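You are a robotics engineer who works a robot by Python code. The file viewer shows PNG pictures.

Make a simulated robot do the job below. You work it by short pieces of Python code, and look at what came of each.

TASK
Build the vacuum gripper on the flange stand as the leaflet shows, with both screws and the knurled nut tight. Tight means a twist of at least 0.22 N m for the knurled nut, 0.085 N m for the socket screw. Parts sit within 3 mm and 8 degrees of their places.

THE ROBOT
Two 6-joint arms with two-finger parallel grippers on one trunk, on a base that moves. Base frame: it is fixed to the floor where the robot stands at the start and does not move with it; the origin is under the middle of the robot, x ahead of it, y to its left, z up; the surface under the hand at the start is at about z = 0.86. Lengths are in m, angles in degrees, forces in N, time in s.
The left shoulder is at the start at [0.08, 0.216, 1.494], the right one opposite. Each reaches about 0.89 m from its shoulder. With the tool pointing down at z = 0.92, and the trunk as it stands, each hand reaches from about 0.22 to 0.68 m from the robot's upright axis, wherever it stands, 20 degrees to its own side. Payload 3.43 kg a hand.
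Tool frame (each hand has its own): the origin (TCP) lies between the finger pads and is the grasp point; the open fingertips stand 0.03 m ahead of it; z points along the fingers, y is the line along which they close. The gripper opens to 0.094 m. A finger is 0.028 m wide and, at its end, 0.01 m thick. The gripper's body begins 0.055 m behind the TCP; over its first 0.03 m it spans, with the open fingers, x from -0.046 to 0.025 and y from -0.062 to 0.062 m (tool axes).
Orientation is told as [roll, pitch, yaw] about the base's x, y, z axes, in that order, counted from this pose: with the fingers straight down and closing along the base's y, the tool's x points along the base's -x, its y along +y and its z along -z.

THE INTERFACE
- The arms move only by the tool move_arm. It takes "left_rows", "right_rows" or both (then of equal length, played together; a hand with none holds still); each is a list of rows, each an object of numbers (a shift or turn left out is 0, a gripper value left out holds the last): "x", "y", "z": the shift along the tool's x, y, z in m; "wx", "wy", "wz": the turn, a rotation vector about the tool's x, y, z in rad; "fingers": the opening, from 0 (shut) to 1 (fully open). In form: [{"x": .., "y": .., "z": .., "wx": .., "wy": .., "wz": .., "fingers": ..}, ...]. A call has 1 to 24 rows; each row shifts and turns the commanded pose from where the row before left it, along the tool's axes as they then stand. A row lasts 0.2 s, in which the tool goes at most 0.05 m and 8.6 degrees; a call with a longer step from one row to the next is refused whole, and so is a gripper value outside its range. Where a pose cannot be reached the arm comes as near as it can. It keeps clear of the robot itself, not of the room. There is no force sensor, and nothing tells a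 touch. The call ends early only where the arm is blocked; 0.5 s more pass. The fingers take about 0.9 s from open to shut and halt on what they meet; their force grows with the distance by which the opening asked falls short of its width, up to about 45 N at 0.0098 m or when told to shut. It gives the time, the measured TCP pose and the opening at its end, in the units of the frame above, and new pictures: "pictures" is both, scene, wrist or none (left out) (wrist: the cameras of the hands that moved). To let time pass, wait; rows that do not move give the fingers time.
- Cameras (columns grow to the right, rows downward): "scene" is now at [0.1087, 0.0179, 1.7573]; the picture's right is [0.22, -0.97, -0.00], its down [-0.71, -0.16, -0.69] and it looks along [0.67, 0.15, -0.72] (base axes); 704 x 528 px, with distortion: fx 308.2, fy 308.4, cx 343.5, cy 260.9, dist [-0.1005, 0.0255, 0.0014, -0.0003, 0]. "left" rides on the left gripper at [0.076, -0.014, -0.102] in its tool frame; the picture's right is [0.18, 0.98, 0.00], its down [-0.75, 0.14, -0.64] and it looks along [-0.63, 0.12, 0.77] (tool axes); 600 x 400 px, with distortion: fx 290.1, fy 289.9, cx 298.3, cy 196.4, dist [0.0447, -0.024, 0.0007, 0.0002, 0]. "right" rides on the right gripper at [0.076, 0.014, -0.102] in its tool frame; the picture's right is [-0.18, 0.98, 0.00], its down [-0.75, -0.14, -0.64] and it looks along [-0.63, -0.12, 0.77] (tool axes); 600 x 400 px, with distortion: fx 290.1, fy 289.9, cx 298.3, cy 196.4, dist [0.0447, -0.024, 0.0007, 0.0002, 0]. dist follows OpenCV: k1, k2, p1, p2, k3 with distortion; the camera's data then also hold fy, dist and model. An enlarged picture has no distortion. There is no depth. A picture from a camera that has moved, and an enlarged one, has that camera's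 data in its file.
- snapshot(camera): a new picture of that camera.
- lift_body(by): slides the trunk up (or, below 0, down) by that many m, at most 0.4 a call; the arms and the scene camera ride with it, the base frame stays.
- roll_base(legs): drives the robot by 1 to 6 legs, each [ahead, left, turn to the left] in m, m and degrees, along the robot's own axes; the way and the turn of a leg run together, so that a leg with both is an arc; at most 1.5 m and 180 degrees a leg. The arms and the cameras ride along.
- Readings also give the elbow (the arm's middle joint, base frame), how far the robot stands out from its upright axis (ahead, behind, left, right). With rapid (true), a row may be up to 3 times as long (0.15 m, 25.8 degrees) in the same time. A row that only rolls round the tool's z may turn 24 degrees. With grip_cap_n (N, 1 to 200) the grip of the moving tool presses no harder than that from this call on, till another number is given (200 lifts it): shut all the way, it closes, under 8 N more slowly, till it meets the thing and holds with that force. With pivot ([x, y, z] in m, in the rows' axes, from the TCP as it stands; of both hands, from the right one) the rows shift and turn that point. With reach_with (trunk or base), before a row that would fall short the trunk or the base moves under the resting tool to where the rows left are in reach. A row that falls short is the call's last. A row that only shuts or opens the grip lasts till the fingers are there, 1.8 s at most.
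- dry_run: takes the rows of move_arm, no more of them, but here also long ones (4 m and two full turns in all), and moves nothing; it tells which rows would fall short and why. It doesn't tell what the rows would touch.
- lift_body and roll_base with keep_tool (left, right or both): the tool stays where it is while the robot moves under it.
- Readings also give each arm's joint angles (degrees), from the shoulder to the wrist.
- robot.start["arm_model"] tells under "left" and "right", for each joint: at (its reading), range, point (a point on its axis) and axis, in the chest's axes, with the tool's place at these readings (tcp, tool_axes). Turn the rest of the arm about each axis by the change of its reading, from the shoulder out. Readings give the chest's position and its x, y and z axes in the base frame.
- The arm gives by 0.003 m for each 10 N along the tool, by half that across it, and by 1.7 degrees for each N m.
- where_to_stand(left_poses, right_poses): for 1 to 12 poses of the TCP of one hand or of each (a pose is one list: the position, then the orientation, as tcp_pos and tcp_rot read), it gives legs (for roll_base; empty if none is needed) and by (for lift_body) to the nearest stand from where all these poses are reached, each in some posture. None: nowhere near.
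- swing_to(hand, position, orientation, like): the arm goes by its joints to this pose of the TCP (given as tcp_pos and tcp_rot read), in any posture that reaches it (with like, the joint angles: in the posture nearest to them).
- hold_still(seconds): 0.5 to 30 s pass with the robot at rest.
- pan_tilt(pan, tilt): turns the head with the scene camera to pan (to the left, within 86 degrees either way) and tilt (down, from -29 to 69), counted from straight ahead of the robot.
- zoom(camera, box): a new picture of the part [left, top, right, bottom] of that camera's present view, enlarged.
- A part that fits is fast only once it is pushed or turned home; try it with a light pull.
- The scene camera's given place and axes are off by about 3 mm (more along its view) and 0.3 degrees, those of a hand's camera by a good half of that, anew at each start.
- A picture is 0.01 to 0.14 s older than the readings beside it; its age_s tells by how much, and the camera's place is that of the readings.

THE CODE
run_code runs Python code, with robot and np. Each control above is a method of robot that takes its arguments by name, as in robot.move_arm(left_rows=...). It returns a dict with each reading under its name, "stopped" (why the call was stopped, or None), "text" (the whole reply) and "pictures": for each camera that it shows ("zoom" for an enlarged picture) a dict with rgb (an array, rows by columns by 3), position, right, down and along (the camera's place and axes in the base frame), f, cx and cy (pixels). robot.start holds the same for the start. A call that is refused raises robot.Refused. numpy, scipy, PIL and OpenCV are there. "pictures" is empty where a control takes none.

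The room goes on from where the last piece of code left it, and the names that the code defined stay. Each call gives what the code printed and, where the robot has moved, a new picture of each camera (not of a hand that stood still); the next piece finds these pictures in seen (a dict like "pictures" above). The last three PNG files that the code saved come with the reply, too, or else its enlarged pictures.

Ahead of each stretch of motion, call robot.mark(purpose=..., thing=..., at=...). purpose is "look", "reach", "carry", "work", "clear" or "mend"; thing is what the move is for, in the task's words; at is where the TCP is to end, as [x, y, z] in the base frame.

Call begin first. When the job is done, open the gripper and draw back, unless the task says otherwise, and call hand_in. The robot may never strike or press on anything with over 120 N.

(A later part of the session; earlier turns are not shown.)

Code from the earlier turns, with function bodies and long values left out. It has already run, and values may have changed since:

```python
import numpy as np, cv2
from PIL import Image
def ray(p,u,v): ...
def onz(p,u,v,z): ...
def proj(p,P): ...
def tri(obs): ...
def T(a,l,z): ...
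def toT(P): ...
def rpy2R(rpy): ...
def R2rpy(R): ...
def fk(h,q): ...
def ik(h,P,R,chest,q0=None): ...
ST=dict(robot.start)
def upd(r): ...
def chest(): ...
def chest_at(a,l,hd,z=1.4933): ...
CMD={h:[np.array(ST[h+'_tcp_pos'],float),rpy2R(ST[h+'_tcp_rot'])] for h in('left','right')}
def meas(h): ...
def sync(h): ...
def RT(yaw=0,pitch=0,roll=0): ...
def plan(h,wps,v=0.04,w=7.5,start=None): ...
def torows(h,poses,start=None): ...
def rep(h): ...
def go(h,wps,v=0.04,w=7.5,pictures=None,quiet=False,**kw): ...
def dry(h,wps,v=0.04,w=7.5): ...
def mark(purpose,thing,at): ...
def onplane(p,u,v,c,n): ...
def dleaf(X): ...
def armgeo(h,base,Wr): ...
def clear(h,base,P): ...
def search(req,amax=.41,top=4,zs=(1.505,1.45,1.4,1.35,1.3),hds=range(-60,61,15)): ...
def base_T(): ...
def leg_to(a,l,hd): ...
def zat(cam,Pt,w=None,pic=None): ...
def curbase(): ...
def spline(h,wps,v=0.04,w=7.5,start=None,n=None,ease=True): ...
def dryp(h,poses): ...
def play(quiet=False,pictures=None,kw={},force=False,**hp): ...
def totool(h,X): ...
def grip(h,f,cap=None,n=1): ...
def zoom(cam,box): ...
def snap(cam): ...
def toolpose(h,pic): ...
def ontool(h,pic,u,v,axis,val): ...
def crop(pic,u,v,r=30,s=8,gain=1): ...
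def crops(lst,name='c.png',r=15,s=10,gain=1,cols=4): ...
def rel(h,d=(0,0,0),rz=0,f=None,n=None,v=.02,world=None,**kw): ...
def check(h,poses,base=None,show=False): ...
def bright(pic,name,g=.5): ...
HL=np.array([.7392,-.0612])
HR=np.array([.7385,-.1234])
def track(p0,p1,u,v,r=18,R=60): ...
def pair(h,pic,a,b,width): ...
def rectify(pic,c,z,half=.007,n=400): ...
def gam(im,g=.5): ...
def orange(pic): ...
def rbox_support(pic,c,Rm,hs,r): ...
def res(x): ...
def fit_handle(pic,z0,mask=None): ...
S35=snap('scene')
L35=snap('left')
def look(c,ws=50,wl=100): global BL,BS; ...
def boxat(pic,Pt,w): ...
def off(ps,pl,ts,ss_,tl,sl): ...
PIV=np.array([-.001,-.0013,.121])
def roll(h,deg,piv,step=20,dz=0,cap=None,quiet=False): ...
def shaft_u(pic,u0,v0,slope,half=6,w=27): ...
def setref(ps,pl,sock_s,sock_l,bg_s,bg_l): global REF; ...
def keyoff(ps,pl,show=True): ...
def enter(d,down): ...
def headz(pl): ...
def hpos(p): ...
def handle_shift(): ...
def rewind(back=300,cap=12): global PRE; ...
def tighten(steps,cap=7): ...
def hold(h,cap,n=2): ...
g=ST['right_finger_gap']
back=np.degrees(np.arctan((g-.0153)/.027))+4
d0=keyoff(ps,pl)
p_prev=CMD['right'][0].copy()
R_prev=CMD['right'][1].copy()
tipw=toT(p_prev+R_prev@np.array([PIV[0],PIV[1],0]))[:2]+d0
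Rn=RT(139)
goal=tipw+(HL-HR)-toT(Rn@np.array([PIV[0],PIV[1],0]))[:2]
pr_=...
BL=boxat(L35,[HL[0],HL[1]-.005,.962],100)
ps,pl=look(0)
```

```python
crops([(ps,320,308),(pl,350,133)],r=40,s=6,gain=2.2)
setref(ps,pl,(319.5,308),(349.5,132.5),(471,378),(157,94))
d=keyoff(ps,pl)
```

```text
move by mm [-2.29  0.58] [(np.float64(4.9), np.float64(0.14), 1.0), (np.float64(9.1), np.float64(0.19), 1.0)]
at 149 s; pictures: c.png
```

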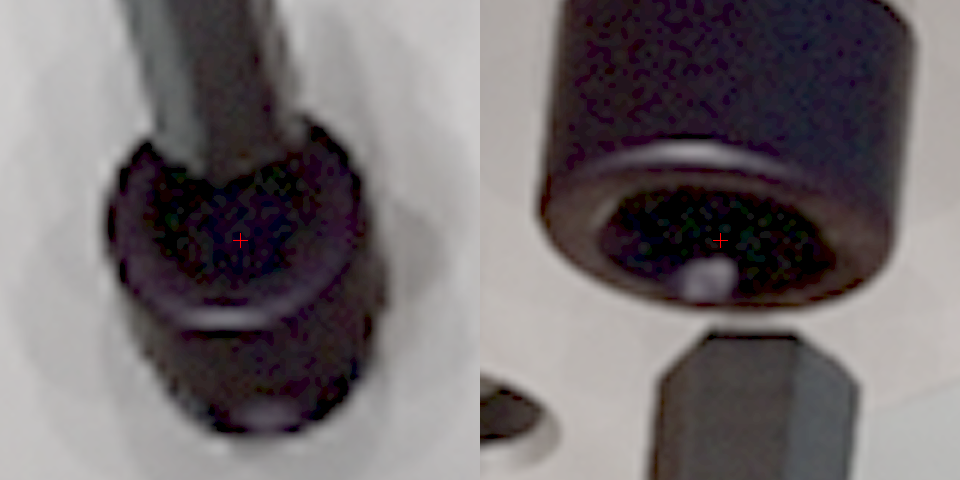

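```python
setref(ps,pl,(319.2,305),(349.7,131.7),(471,378),(157,94));pl0=pl
def headz(pl):
    a=track(pl0,pl,347,117.5,r=10,R=45);b=track(pl0,pl,157,94,r=16,R=30);return round(float(((a[1]-117.5)-(b[1]-94))/5.75),2),round(a[2],2)
d=keyoff(ps,pl)
mark('work','socket screw',T(*HL,1.073))
r=rel('right',world=(d[0],d[1],-.0015),n=1)
ps,pl=look(0);d=keyoff(ps,pl);psA,plA=ps,pl
assert np.linalg.norm(d)<.002
r=enter(d,.007)
ps,pl=look(0);e=keyoff(ps,pl);print(handle_shift(),headz(pl))
crops([(plA,350,133),(pl,350,133),(ps,320,305)],r=40,s=5,gain=2.2)
```

```text
move by mm [-2.22  0.47] [(np.float64(4.4), np.float64(0.13), 1.0), (np.float64(9.1), np.float64(0.19), 1.0)]
right t 149.6 T [ 0.7386 -0.062   1.0797] rot [0.2, -0.1, 151.9] gap 0.0153 err mm [ 0.8  1.6 -3.3] deg [-0.1  0.2  0.1] q [-31.2, 34.8, 0.0, 71.5, 0.0, -106.5, -107.1] chest z 1.5069  
move by mm [-0.49  0.69] [(np.float64(3.8), np.float64(0.18), 1.0), (np.float64(-0.4), np.float64(0.04), 1.0)]
right t 150.4 T [ 0.7388 -0.0624  1.0751] rot [0.0, 0.3, 151.8] gap 0.0153 err mm [ 1.5  0.4 -0.9] deg [-0.1 -0.3 -0. ] q [-31.4, 34.5, 0.0, 71.1, -0.2, -105.6, -107.0] chest z 1.507  
move by mm [0.11 0.16] [(np.float64(0.7), np.float64(0.2), 0.99), (np.float64(-1.2), np.float64(0.03), 0.99)]
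(-0.1, -11) (-0.01, 0.97)
at 150 s; pictures: scene, right, c.png
```

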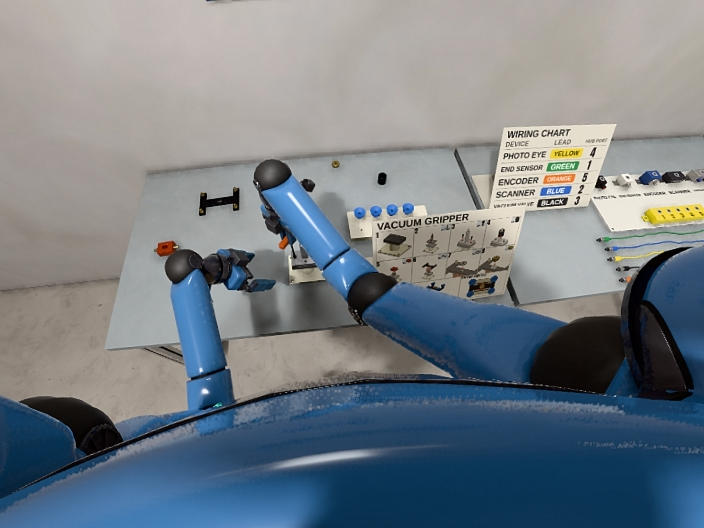

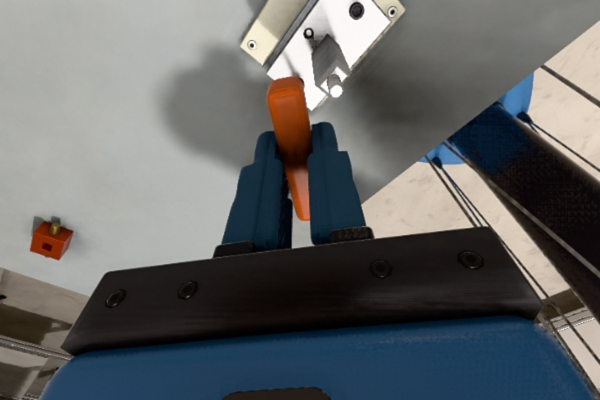

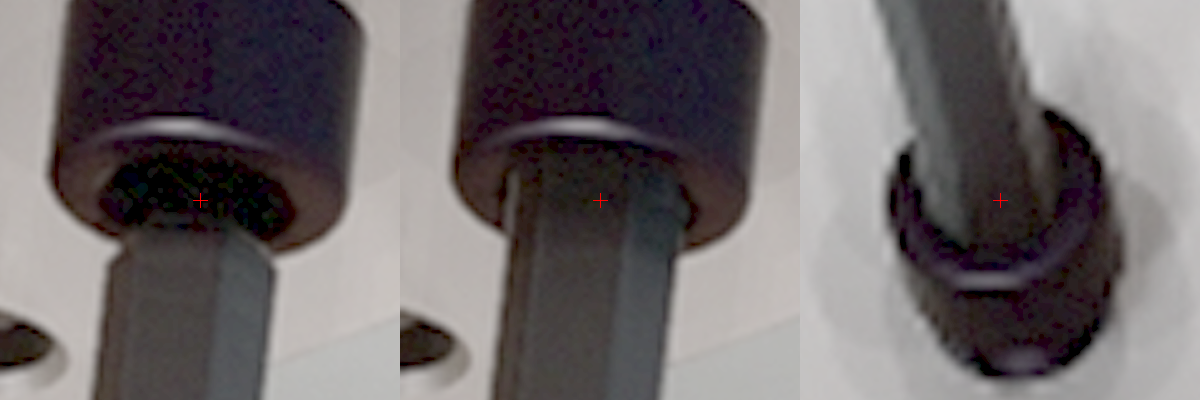

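```python
H0=hpos(zoom('right',[180,20,420,240]))
def rewind(back=300,cap=20):
    z0=ST['right_tcp_pos'][2]
    rel('right',(0,0,-.0085),n=1,grip_cap_n=cap)
    assert ST['right_tcp_pos'][2]-CMD['right'][0][2]>-.0052,'key stuck'
    roll('right',-back,PIV,step=23.5,quiet=True)
    ps,pl=look(0);d=keyoff(ps,pl);assert np.linalg.norm(d)<.003
    global PRE;PRE=(ps,pl)
    enter(d,.0085)
    ps,pl=look(0);e=keyoff(ps,pl);hs=handle_shift();print(hs,'head',headz(pl))
    assert np.linalg.norm(e)<.0006 and abs(hs[1])<6
    return ps,pl
r=roll('right',272,PIV,dz=.0007);TOT=272
ps,pl=look(0);print(headz(pl),handle_shift());keyoff(ps,pl)
ps,pl=rewind()
crops([(PRE[1],350,125),(pl,350,125),(ps,320,305)],r=50,s=4,gain=2.2)
```

```text
right t 153.8 T [ 0.7405 -0.0618  1.074 ] rot [0.1, -0.2, -119.9] gap 0.0153 err mm [ 1.5 -0.4 -1.3] deg [-0.2  0.   0.3] q [-31.4, 35.1, 0.0, 70.1, -0.1, -105.2, 164.9] chest z 1.5069  
(-0.76, 0.98) (-0.1, 1)
move by mm [-0.13 -0.15] [(np.float64(-0.6), np.float64(0.19), 0.98), (np.float64(1.2), np.float64(0.09), 0.99)]
right t 154.5 T [ 0.7398 -0.0614  1.0798] rot [-0.1, 0.1, -120.0] gap 0.0153 err mm [ 0.8 -0.  -4. ] deg [0.1 0.  0.2] q [-31.4, 35.0, 0.0, 71.2, 0.1, -106.2, 165.0] chest z 1.5068  
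move by mm [0.79 0.31] [(np.float64(0.7), np.float64(0.14), 0.99), (np.float64(-5.2), np.float64(0.03), 1.0)]
right t 158.5 T [ 0.7408 -0.0625  1.0746] rot [0.1, -0.1, -179.7] gap 0.0153 err mm [ 1.9 -0.  -0.7] deg [-0.1  0.1  0.5] q [-31.3, 34.9, 0.0, 70.2, -0.1, -105.2, -135.4] chest z 1.507  
move by mm [-0.01  0.05] [(np.float64(0.3), np.float64(0.19), 0.96), (np.float64(-0.1), np.float64(0.05), 0.99)]
(0.2, 1) head (-0.8, 0.93)
at 159 s; pictures: scene, right, c.png
```

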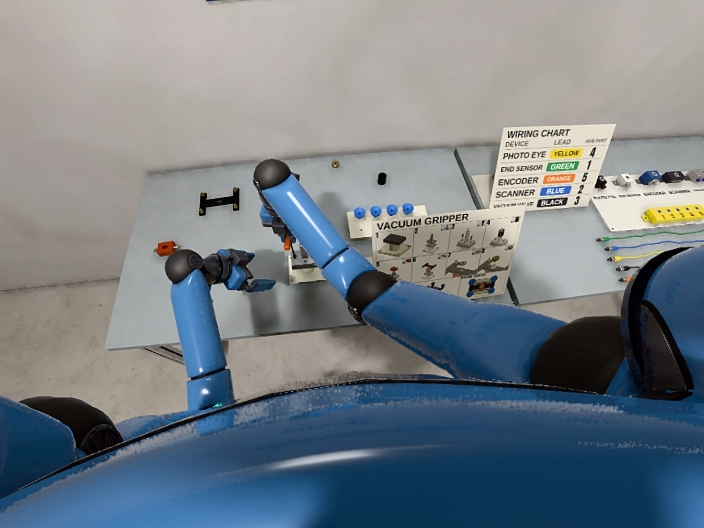

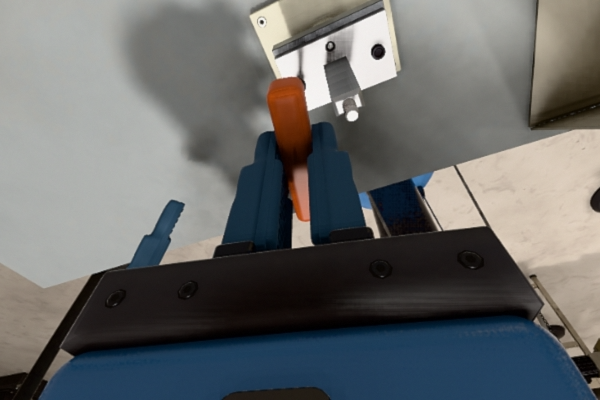

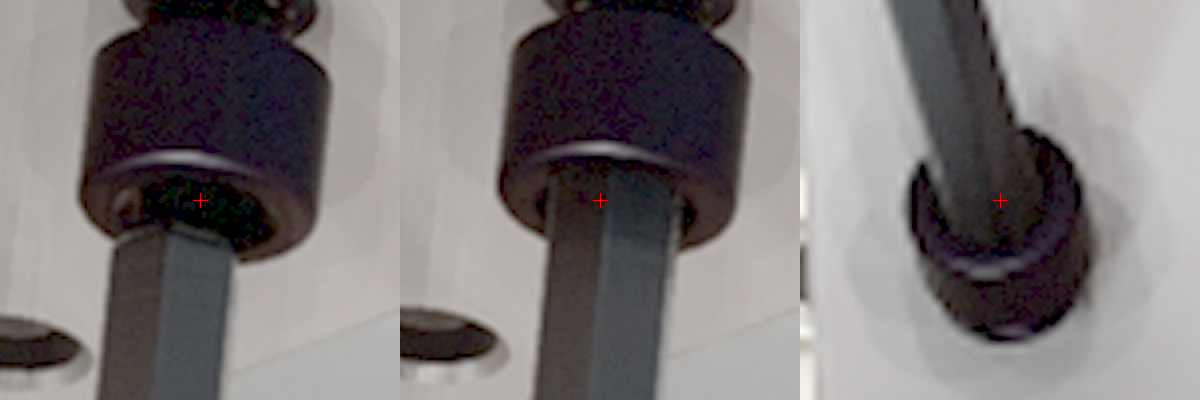

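```python
for dg in (300,300,300,240):
    r=roll('right',dg,PIV,dz=.001*dg/360);TOT+=dg
    assert ST['right_finger_gap']<.0165
    ps,pl=rewind(dg)
print(TOT)
crops([(pl,350,110),(ps,320,305)],r=50,s=5,gain=2.2)
```

```text
right t 161.9 T [ 0.7398 -0.0601  1.0733] rot [0.3, -0.2, -119.6] gap 0.0153 err mm [-0.   1.  -1.2] deg [-0.3 -0.2  0.6] q [-31.5, 35.2, 0.0, 69.6, -0.4, -105.0, 164.6] chest z 1.5069  
right t 162.7 T [ 0.7413 -0.0603  1.0786] rot [0.2, -0.2, -119.6] gap 0.0153 err mm [ 1.4  0.8 -4.4] deg [-0.3 -0.1  0.6] q [-31.6, 35.4, 0.0, 70.4, -0.3, -106.0, 164.7] chest z 1.5068  
move by mm [1.14 0.01] [(np.float64(-1.0), np.float64(0.17), 0.99), (np.float64(-5.7), np.float64(0.06), 1.0)]
right t 166.8 T [ 0.741  -0.0624  1.0728] rot [0.1, -0.1, -179.8] gap 0.0153 err mm [ 1.   0.  -1.7] deg [-0.1  0.1  0.4] q [-31.1, 35.2, 0.0, 69.5, 0.1, -105.0, -135.4] chest z 1.5072  
move by mm [-0.33  0.11] [(np.float64(0.8), np.float64(0.16), 0.96), (np.float64(1.2), np.float64(0.05), 0.98)]
(0.1, 1) head (-1.63, 0.98)
right t 170.2 T [ 0.742  -0.0611  1.0725] rot [-0.1, -0.3, -120.0] gap 0.0153 err mm [ 1.  -0.  -1.1] deg [-0.2  0.2  0.2] q [-31.2, 35.4, 0.0, 69.0, 0.0, -104.8, 164.9] chest z 1.5071  
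right t 170.9 T [ 0.7417 -0.0592  1.0768] rot [-0.3, 0.1, -120.0] gap 0.0153 err mm [ 0.8  1.9 -5.3] deg [0.2 0.2 0.2] q [-31.3, 35.4, 0.0, 70.1, 0.2, -105.5, 165.0] chest z 1.5068  
Traceback (most recent call last):
  File "code87", line 5, in <module>
    ps,pl=rewind(dg)
          ~~~~~~^^^^
  File "code86", line 6, in rewind
    assert ST['right_tcp_pos'][2]-CMD['right'][0][2]>-.0052,'key stuck'
           ^^^^^^^^^^^^^^^^^^^^^^^^^^^^^^^^^^^^^^^^^^^^^^^^
AssertionError: key stuck
at 171 s; pictures: scene, right, 454_zoom.png, 455_zoom.png, 456_zoom.png
```

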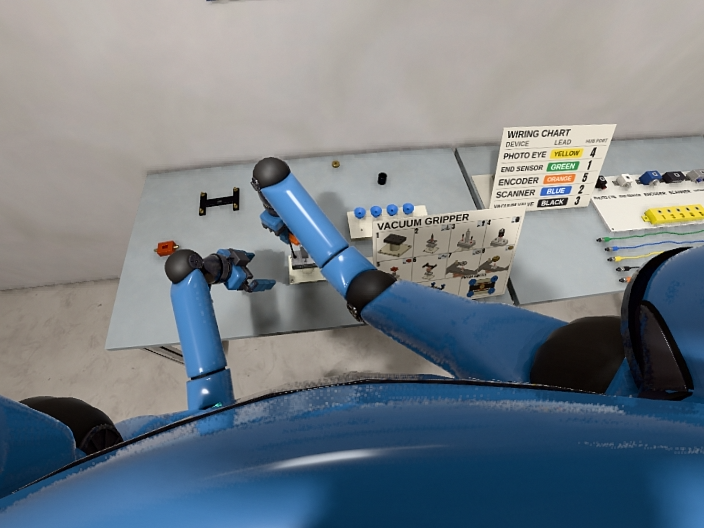

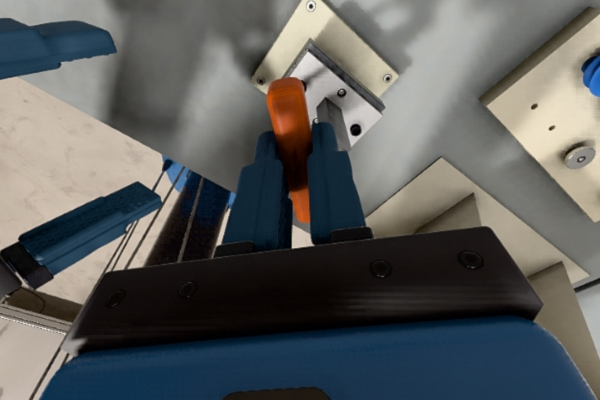

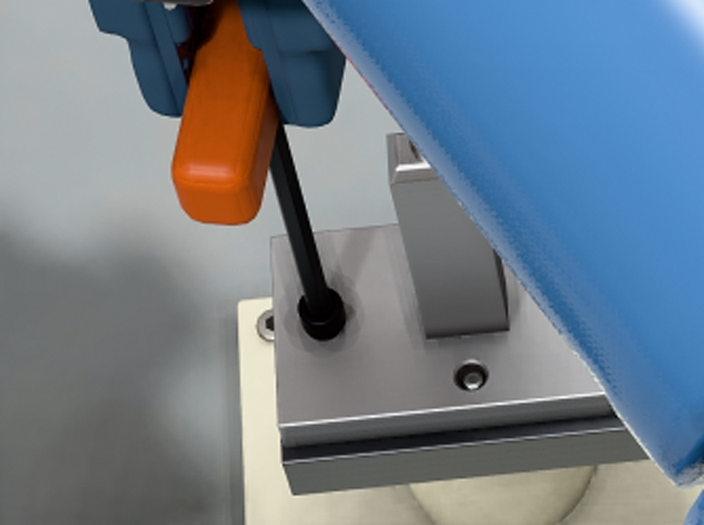

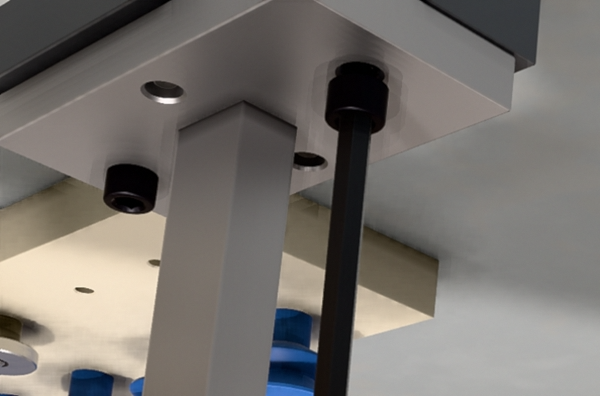

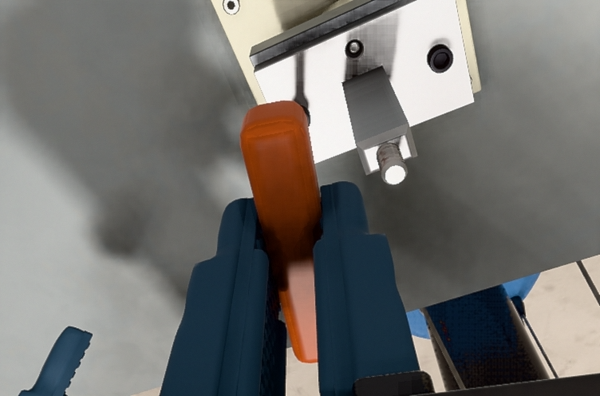

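```python
ps,pl=look(0);print(handle_shift(),headz(pl));keyoff(ps,pl)
crops([(pl,352,118),(ps,320,305)],r=40,s=6,gain=2.4)
```

```text
(-0.1, 1) (-2.38, 0.94)
move by mm [-0.7  -1.67] [(np.float64(-7.4), np.float64(0.11), 0.97), (np.float64(10.3), np.float64(0.09), 0.99)]
at 171 s; pictures: c.png
```

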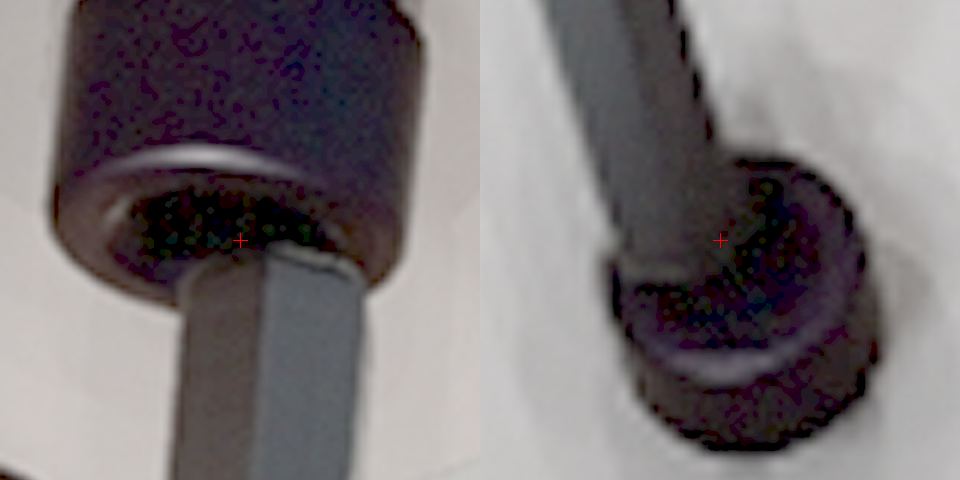

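```python
def rewind(back=300,cap=20,lift=.0095,lifted=None):
    if lifted is None: rel('right',(0,0,-lift),n=1,grip_cap_n=cap)
    else: lift=lifted
    assert ST['right_tcp_pos'][2]-CMD['right'][0][2]>-.0068,'key stuck'
    roll('right',-back,PIV,step=23.5,quiet=True)
    ps,pl=look(0);d=keyoff(ps,pl);assert np.linalg.norm(d)<.003
    global PRE;PRE=(ps,pl)
    enter(d,lift)
    ps,pl=look(0);e=keyoff(ps,pl);hs=handle_shift();print(hs,'head',headz(pl))
    assert np.linalg.norm(e)<.0006 and abs(hs[1])<6
    return ps,pl
ps,pl=rewind(300,lifted=.0085)
for dg in (300,240):
    r=roll('right',dg,PIV,dz=.001*dg/360);TOT+=dg
    assert ST['right_finger_gap']<.0165
    ps,pl=rewind(dg)
print(TOT)
crops([(pl,350,110),(ps,320,305)],r=50,s=5,gain=2.2)
```

```text
move by mm [ 0.4  -0.67] [(np.float64(-3.6), np.float64(0.24), 0.98), (np.float64(0.7), np.float64(0.07), 0.99)]
right t 175.0 T [ 0.7423 -0.0625  1.0726] rot [0.1, -0.1, -179.9] gap 0.0153 err mm [ 1.9  0.6 -1. ] deg [-0.1  0.1  0.3] q [-31.1, 35.2, 0.0, 69.4, 0.0, -104.8, -135.5] chest z 1.5084  
move by mm [-0.26  0.22] [(np.float64(1.3), np.float64(0.21), 0.96), (np.float64(0.4), np.float64(0.06), 0.99)]
(0.2, 2) head (-2.47, 0.98)
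right t 178.4 T [ 0.7404 -0.0609  1.0702] rot [0.2, -0.3, -119.8] gap 0.0153 err mm [-1.   0.8 -2.6] deg [-0.4 -0.   0.4] q [-31.4, 35.4, 0.0, 68.9, -0.3, -104.6, 164.7] chest z 1.5082  
right t 179.1 T [ 0.7419 -0.0609  1.0763] rot [-0.1, 0.0, -119.8] gap 0.0153 err mm [ 0.5  0.9 -6. ] deg [0.1 0.1 0.4] q [-31.2, 35.3, 0.0, 70.1, 0.1, -105.5, 164.6] chest z 1.5066  
move by mm [-0.37 -0.31] [(np.float64(-1.2), np.float64(0.12), 0.99), (np.float64(3.1), np.float64(0.03), 1.0)]
right t 183.2 T [ 0.7416 -0.0627  1.0716] rot [0.3, -0.1, -179.6] gap 0.0153 err mm [ 1.6  0.7 -1.2] deg [-0.3  0.1  0.6] q [-31.2, 35.1, 0.0, 69.4, -0.2, -104.7, -135.6] chest z 1.5061  
move by mm [-0.09  0.27] [(np.float64(1.4), np.float64(0.14), 0.98), (np.float64(-0.6), np.float64(0.05), 0.99)]
(0.0, 2) head (-3.29, 0.97)
right t 185.9 T [ 0.7403 -0.0611  1.0714] rot [-0.3, -0.1, -59.6] gap 0.0153 err mm [-0.1 -0.5 -0.7] deg [-0.2  0.2  0.6] q [-31.4, 35.3, 0.0, 68.8, -0.1, -104.5, 104.6] chest z 1.506  
right t 186.7 T [ 0.7414 -0.0601  1.0744] rot [-0.2, -0.2, -59.8] gap 0.0153 err mm [ 1.1  0.5 -7.2] deg [-0.3  0.1  0.4] q [-31.4, 35.3, 0.0, 69.9, -0.1, -105.5, 104.6] chest z 1.5073  
Traceback (most recent call last):
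  File "code89", line 17, in <module>
    ps,pl=rewind(dg)
          ~~~~~~^^^^
  File "code89", line 5, in rewind
    assert ST['right_tcp_pos'][2]-CMD['right'][0][2]>-.0068,'key stuck'
           ^^^^^^^^^^^^^^^^^^^^^^^^^^^^^^^^^^^^^^^^^^^^^^^^
AssertionError: key stuck
at 187 s; pictures: scene, right, 480_zoom.png, 481_zoom.png, 482_zoom.png
```

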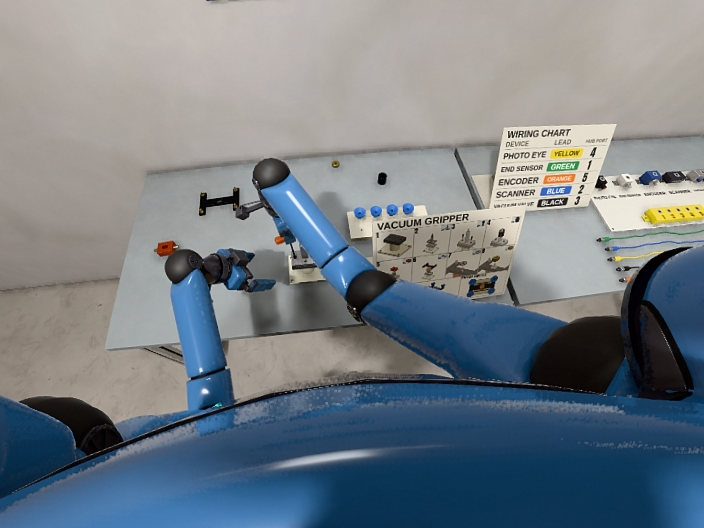

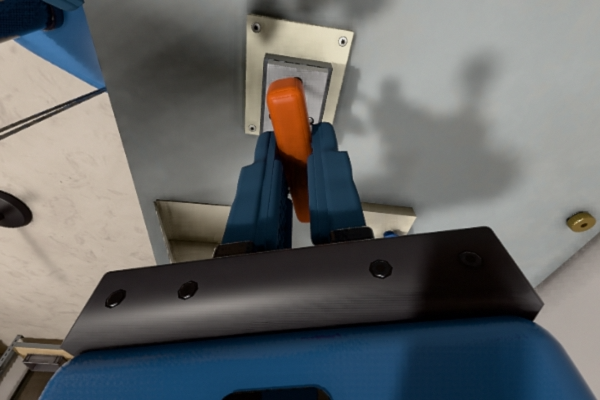

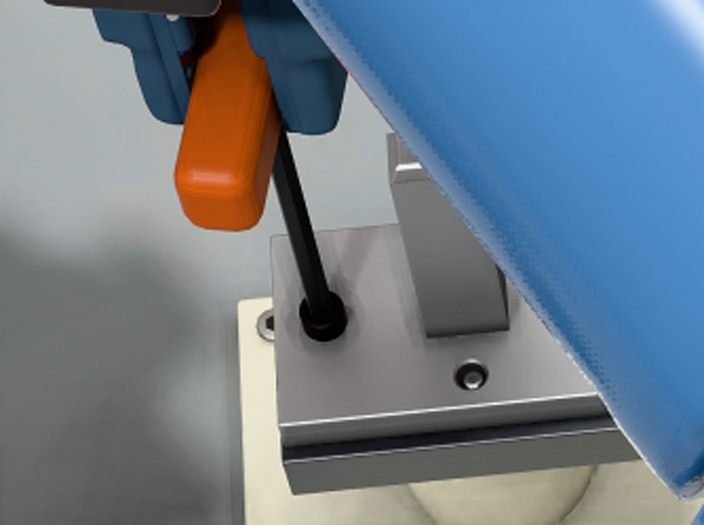

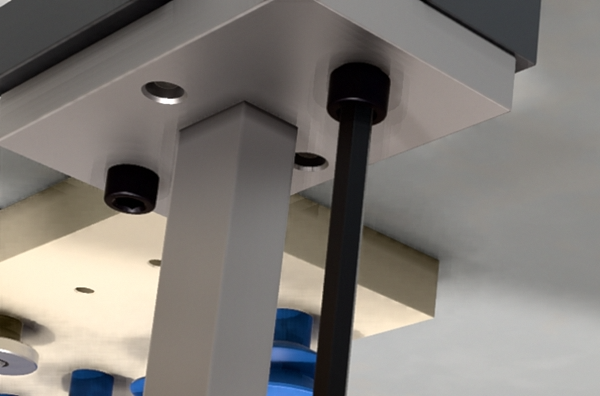

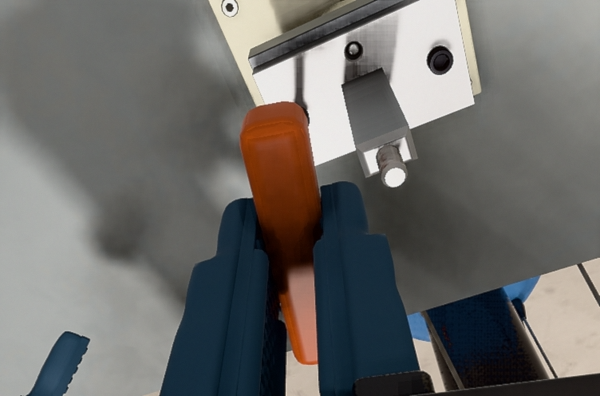

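```python
psA,plA=look(0)
r=rel('right',(0,0,-.004),n=1)
ps,pl=look(0);print(handle_shift(),headz(pl));keyoff(ps,pl)
crops([(plA,352,112),(pl,352,112)],r=50,s=5,gain=2.4)
```

```text
right t 187.2 T [ 0.742  -0.0603  1.0791] rot [-0.3, -0.2, -59.8] gap 0.0153 err mm [ 1.7  0.3 -6.5] deg [-0.3  0.2  0.4] q [-31.4, 35.5, 0.0, 70.3, -0.1, -106.1, 104.6] chest z 1.506  
(-0.4, 2) (-3.94, 0.99)
move by mm [-1.2  -0.33] [(np.float64(-0.5), np.float64(0.23), 0.98), (np.float64(7.3), np.float64(0.1), 0.98)]
at 187 s; pictures: scene, right, c.png
```

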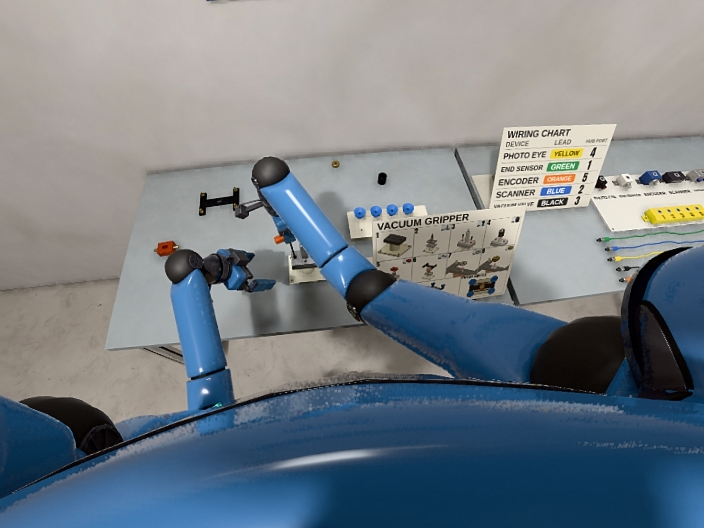

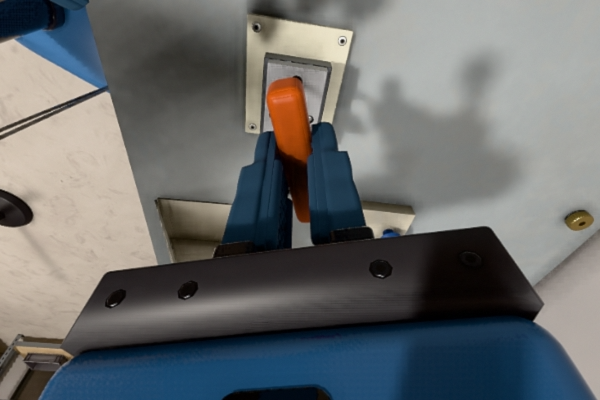

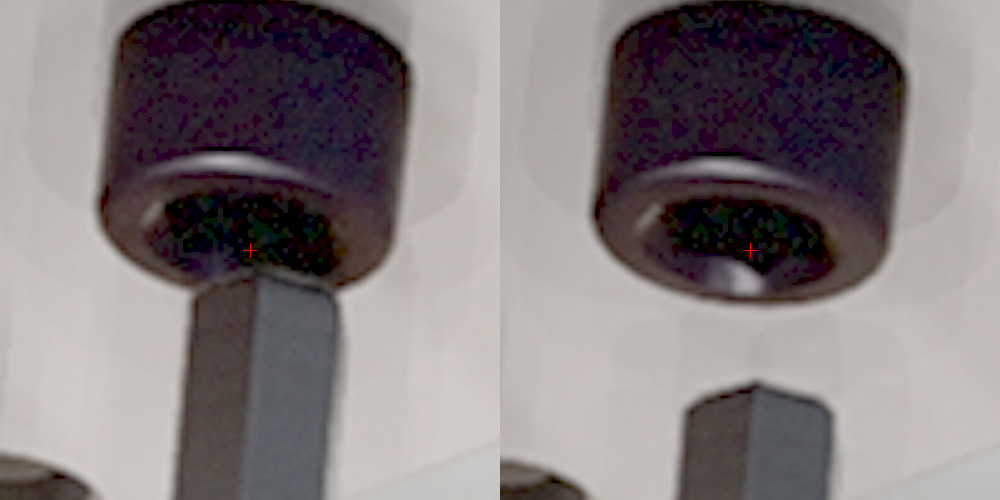

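```python
CMD['right'][0]=CMD['right'][0]+[0,0,-.006]
ps,pl=rewind(240,lifted=.011)
def tighten(steps,cap,stop=.0172):
    done=0
    for dgr in steps:
        roll('right',dgr,PIV,quiet=True,cap=cap,step=20 if dgr>30 else 8);done+=dgr
        hs=handle_shift();print(done,ST['right_finger_gap'],ST['right_joint angles'][-1],ST['right_tcp_pos'][2],hs,headz(zoom('left',BL)))
        if ST['right_finger_gap']>stop or abs(hs[0])>12: break
    return done
done=tighten([80]+[20]*8,6)
```

```text
move by mm [-0.68  0.49] [(np.float64(3.0), np.float64(0.18), 0.99), (np.float64(1.4), np.float64(0.06), 0.99)]
right t 191.0 T [ 0.7417 -0.062   1.0698] rot [0.1, -0.1, -180.1] gap 0.0153 err mm [2.3 0.9 1.2] deg [-0.1  0.1  0.1] q [-31.2, 34.9, 0.0, 69.6, -0.1, -104.7, -135.3] chest z 1.5079  
move by mm [0.05 0.3 ] [(np.float64(1.4), np.float64(0.12), 0.96), (np.float64(-1.5), np.float64(0.04), 0.98)]
(-0.1, 2) head (-3.95, 0.98)
80 0.0155 -55.2 1.0704 (0.0, 1) (-4.08, 0.97)
100 0.0155 -35.3 1.0703 (-0.2, 2) (-4.11, 0.95)
120 0.0155 -15.3 1.071 (-1.3, 3) (-4.08, 0.95)
140 0.0159 4.6 1.071 (-2.0, 2) (-4.08, 0.93)
160 0.016 24.6 1.0702 (-4.0, 3) (-4.08, 0.98)
180 0.0169 44.8 1.0693 (-6.4, 4) (-4.08, 0.94)
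200 0.02 64.6 1.0692 (-16.6, 10) (-4.08, 0.98)
at 198 s; pictures: scene, right, 520_zoom.png, 522_zoom.png, 523_zoom.png
```

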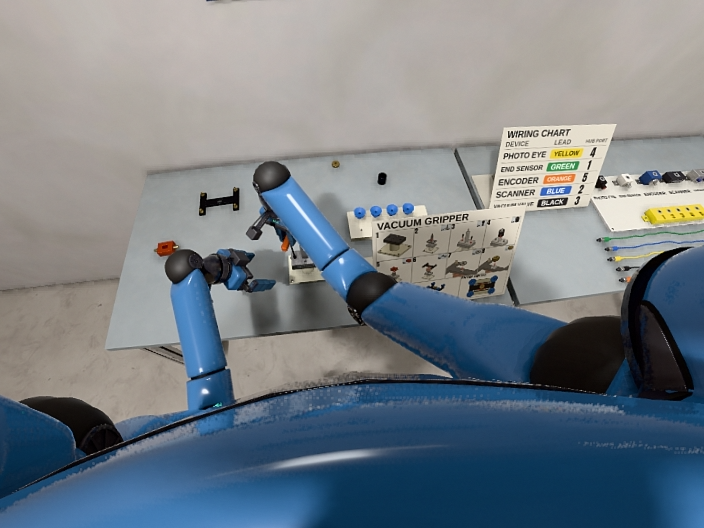

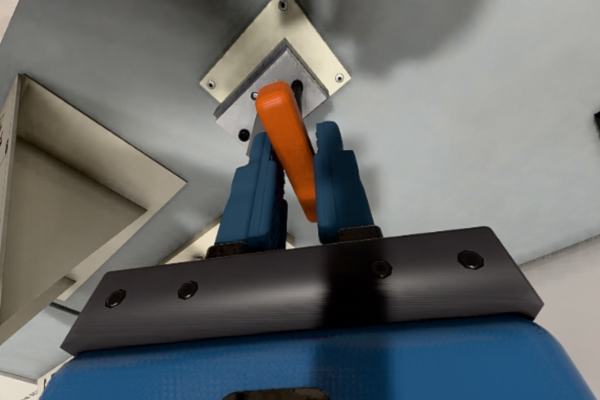

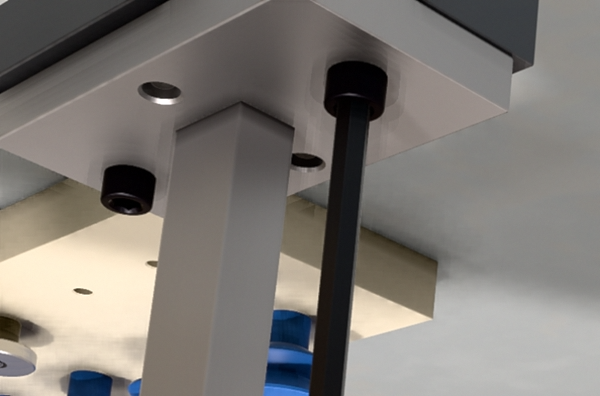

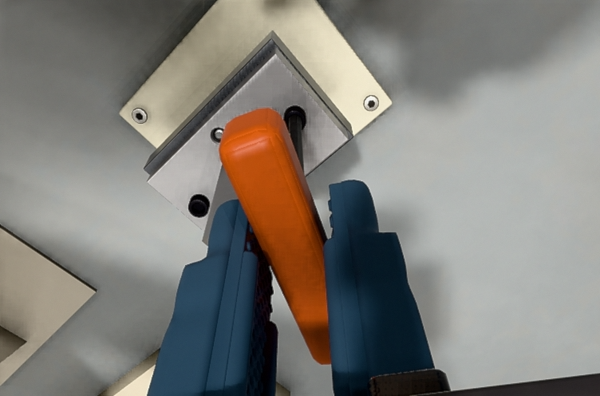

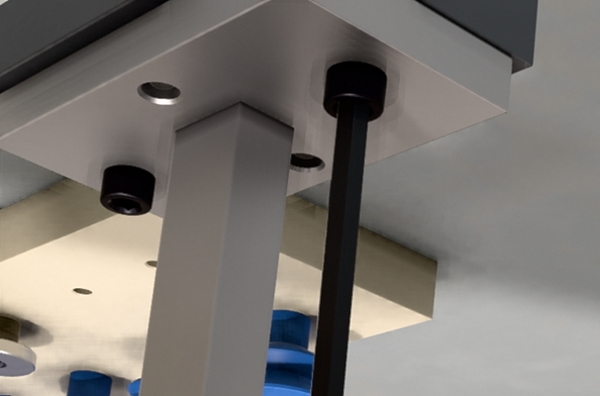

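```python
roll('right',-16,PIV,step=8,cap=7);print(handle_shift())
mark('carry','hex key',T(.85,-.4846,1.01))
hold('right',35,1)
r=rel('right',(0,0,-.018),n=3);print(handle_shift())
ps,pl=look(0);keyoff(ps,pl)
p40=zoom('right',[180,20,420,240])
```

```text
right t 199.7 T [ 0.7394 -0.0603  1.0688] rot [-0.2, -0.1, -4.0] gap 0.0155 err mm [ 1.3 -0.4  0.2] deg [-0.2 -0.1  0.2] q [-31.5, 34.9, 0.0, 69.4, -0.1, -104.5, 49.0] chest z 1.507  
(0.6, 10)
right t 201.4 T [ 0.7395 -0.0579  1.0857] rot [-0.1, 0.0, -3.9] gap 0.0144 err mm [ 1.4  2.  -0.9] deg [-0.1  0.   0.3] q [-31.6, 35.4, 0.0, 71.8, 0.0, -107.4, 49.1] chest z 1.507  
(0.8, 10)
move by mm [ 1.11 -1.95] [(np.float64(-10.5), np.float64(0.07), 0.98), (np.float64(2.4), np.float64(10.51), 0.99)]
at 201 s; pictures: scene, right, 531_zoom.png, 532_zoom.png, 533_zoom.png
```

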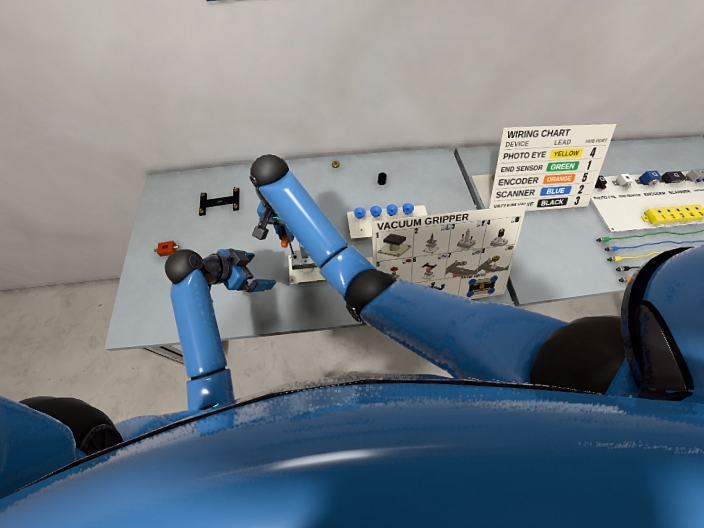

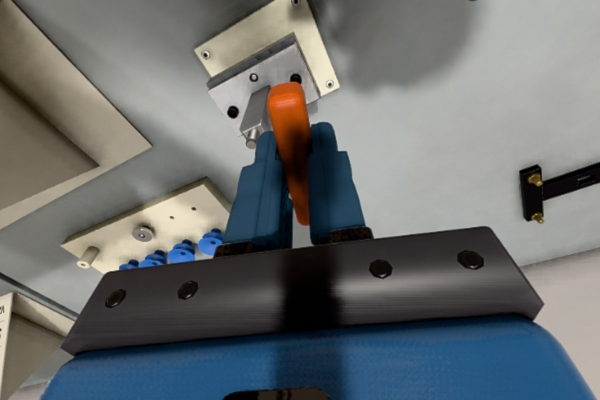

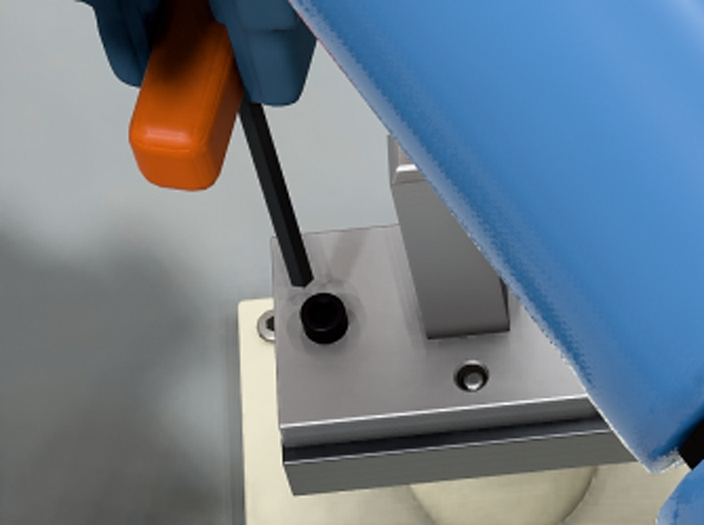

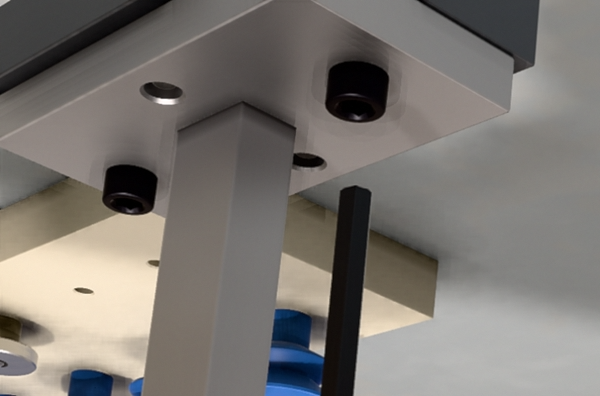

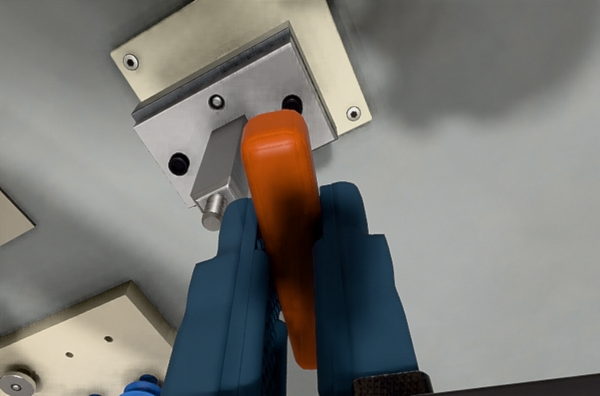

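```python
p41=zoom('right',[190,30,340,130]);Image.fromarray(gam(p41['rgb'],.6)).save('r.png')
crops([(ps,300,278),(ps,323,314),(pl,355,194),(pl,355,108)],r=36,s=5,gain=2.2,cols=2)
```

```text
at 201 s; pictures: r.png, c.png
```

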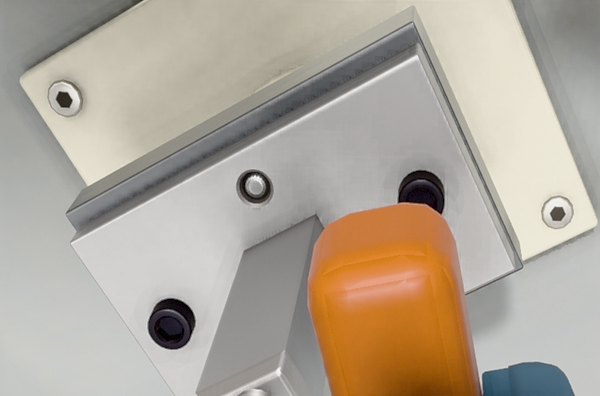

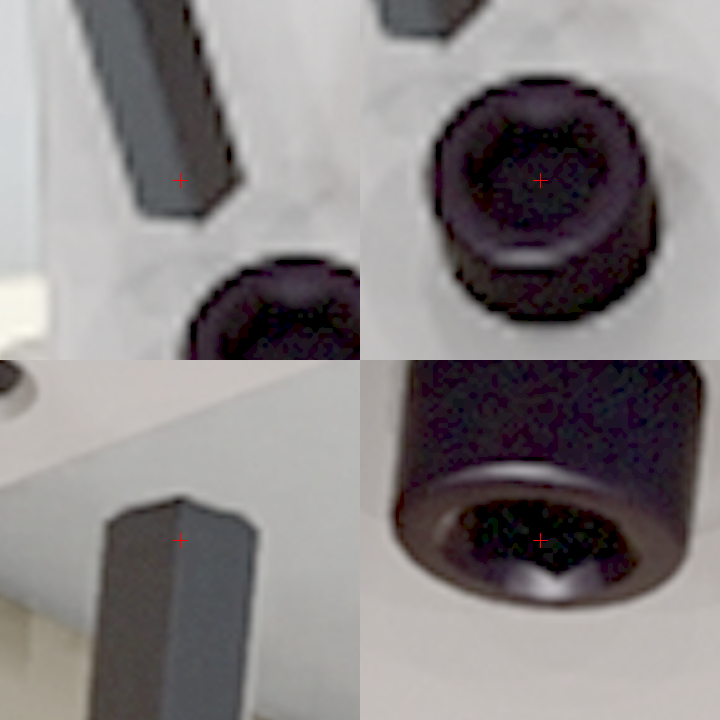

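```python
d,a,b=off(ps,pl,(300.5,276),(322.5,312.5),(355.3,191.5),(355.4,106.8));print(d)
P,R=toolpose('right',p41)
m=pair('right',p41,(171,328),(422,194),.0622);sL=ontool('right',p41,422,194,2,m[2]);print(m,sL,P[2]-.946)
sL=ontool('right',p41,422,194,2,.5*(m[2]+P[2]-.946))
TIP=sL-R.T@T(*d);print('tip in tool',TIP)
sync('right');CMD['right'][1]=RT(np.degrees(np.arctan2(-R[1,0],-R[0,0]))-12.8)
HOLD=np.array([.8502,-.4846,.908])
goal=T(*HOLD)-RT(89)@(TIP+[.002,0,0])+[0,0,.02];print(toT(goal))
pr_=spline('right',[dict(p=T(.785,-.06,1.095),R=RT(-5)),dict(p=T(.865,-.20,1.10),R=RT(35)),dict(p=T(.875,-.38,1.085),R=RT(72)),dict(p=goal,R=RT(89))])
check('right',pr_)
r=play(right=pr_)
p42=zoom('right',[250,30,350,97]);L42=snap('left');p42_l=zat('left',[.85,-.484,.925],w=60,pic=L42)
```

```text
[-0.0003 -0.0024 -0.0155]
[-0.0104 -0.0324  0.1404] [-0.0014 -0.0026  0.1404] 0.14152978583386555
tip in tool [-0.0011 -0.0003  0.1254]
[ 0.8499 -0.4837  1.0534]
right n 16 arm clear 0.079@15 hand clear 0.075@15 max j6 105@0 max r 0.648 ikerr 0.0000@10 j7 -102..44
right t 205.0 T [ 0.8492 -0.4876  1.0514] rot [0.1, 0.0, 102.0] gap 0.0144 err mm [-0.7 -4.  -2. ] deg [-0.   0.1  0.2] q [13.6, 42.7, 0.0, 52.5, 0.0, -95.3, -101.9] chest z 1.507
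at 205 s; pictures: scene, right, 538_zoom.png, 540_zoom.png
```

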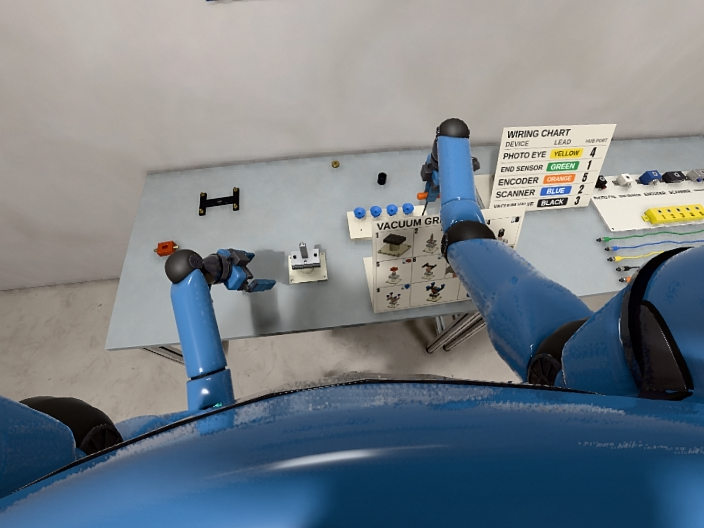

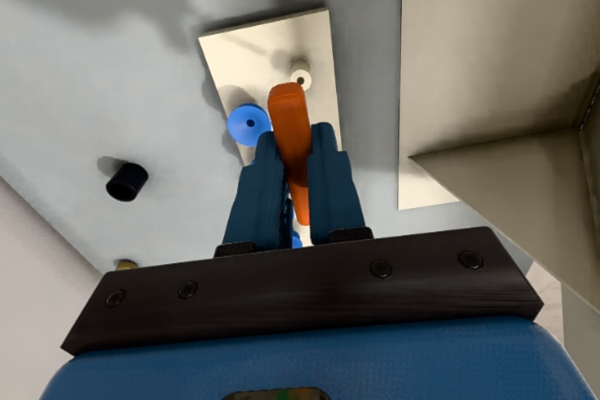

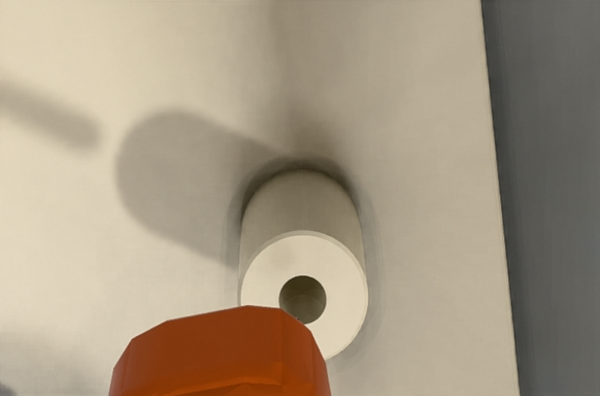

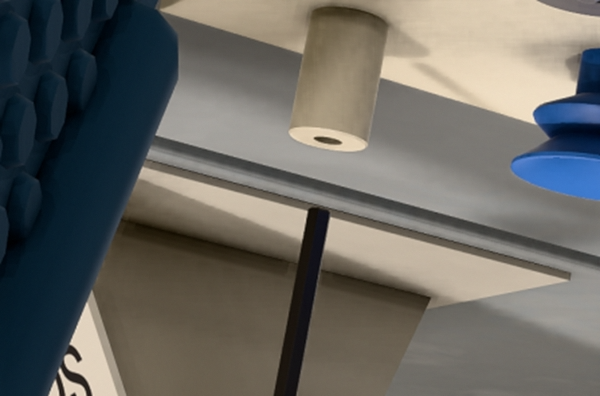

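```python
P,R=toolpose('right',p42);zt=.5*(P[2]+ST['right_tcp_pos'][2])-.908
hh=ontool('right',p42,303,299,2,zt);print(hh,'dia',np.linalg.norm(ontool('right',p42,279,299,2,zt)-ontool('right',p42,327,299,2,zt)),'offset world',toT(R@(hh-TIP)))
def lateral(pic,X0,uv0,uv1):
    "sideways offset and height of uv1 over uv0, seen from pic, near X0"
    o,d=ray(pic,*uv0);hd=d[:2]/np.linalg.norm(d[:2]);n=np.array([hd[0],hd[1],0]);side=np.array([-hd[1],hd[0],0])
    a=onplane(pic,*uv0,X0,n);b=onplane(pic,*uv1,X0,n);return (b-a)@side,(b-a)[2],toT(side)
print(lateral(p42_l,T(*HOLD),(328,140),(319,210)))
```

```text
[-0.0047  0.0008  0.1451] dia 0.006653950565968902 offset world [-0.0011  0.0036 -0.0197]
(np.float64(0.0008264219718153772), np.float64(0.01673844198101304), array([0.917 , 0.3989, 0.    ]))
at 205 s; pictures: none, as the robot has not moved
```

```python
r=rel('right',world=(-.0013,.002,-.0105),n=2)
p43=zoom('right',[250,30,350,97]);p43_l=zat('left',[.85,-.484,.925],w=60,pic=L42)
```

```text
right t 205.9 T [ 0.8476 -0.4834  1.0423] rot [0.2, 0.0, 101.9] gap 0.0144 err mm [-1.  -1.7 -0.6] deg [-0.   0.2  0.1] q [13.3, 42.3, 0.0, 51.5, -0.1, -93.9, -101.6] chest z 1.507
at 206 s; pictures: scene, right, 544_zoom.png, 545_zoom.png
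```

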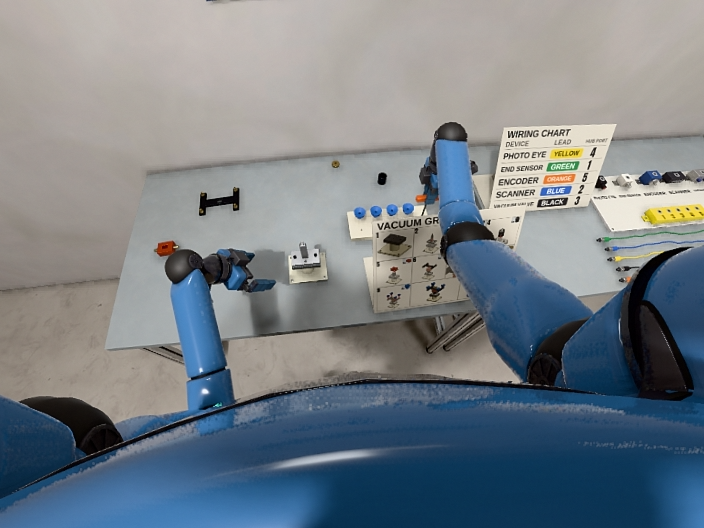

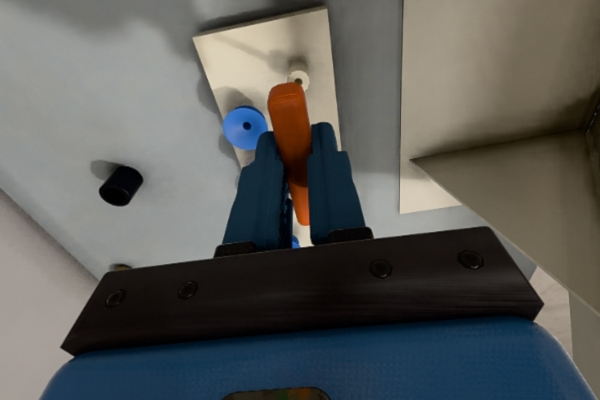

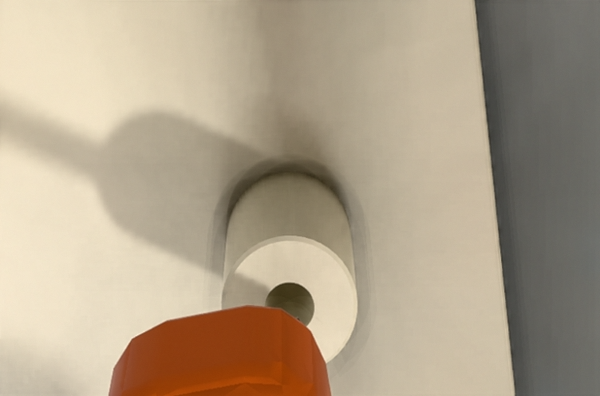

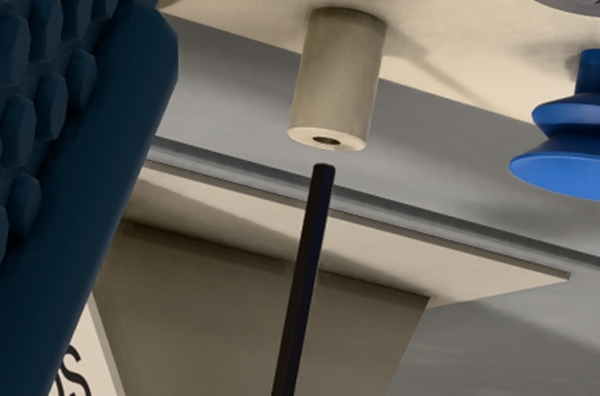

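```python
lat,hz,side=lateral(p43_l,T(*HOLD),(326,140.5),(324.5,167));print(lat,hz)
P,R=toolpose('right',p43);hh=ontool('right',p43,289.5,307,2,TIP[2]+hz);w=toT(R@(hh-TIP));print(hh,w,w@side)
w[:2]+=(-lat-w@side)*.7*side[:2];print(w)
assert np.hypot(*w[:2])<.002
p,Rc=CMD['right']
r=play(right=plan('right',[dict(p=p+T(w[0],w[1],-.002),n=1),dict(p=p+T(w[0],w[1],-hz-.005),n=3)]))
p44_l=zat('left',[.85,-.484,.925],w=60,pic=L42);print(handle_shift())
```

```text
0.000736056469511254 0.006284115041346405
[-0.001  -0.0004  0.1317] [ 0.0001 -0.0001 -0.0063] 5.5919056298246316e-05
[-0.0004 -0.0004 -0.0063]
right t 206.9 T [ 0.8469 -0.4837  1.0362] rot [0.1, 0.0, 101.9] gap 0.0144 err mm [-1.3 -1.7  4.5] deg [-0.   0.1  0.1] q [13.3, 42.6, 0.0, 49.6, -0.1, -92.3, -101.6] chest z 1.5073  
(1.7, 10)
at 207 s; pictures: scene, right, 549_zoom.png, 550_zoom.png
```

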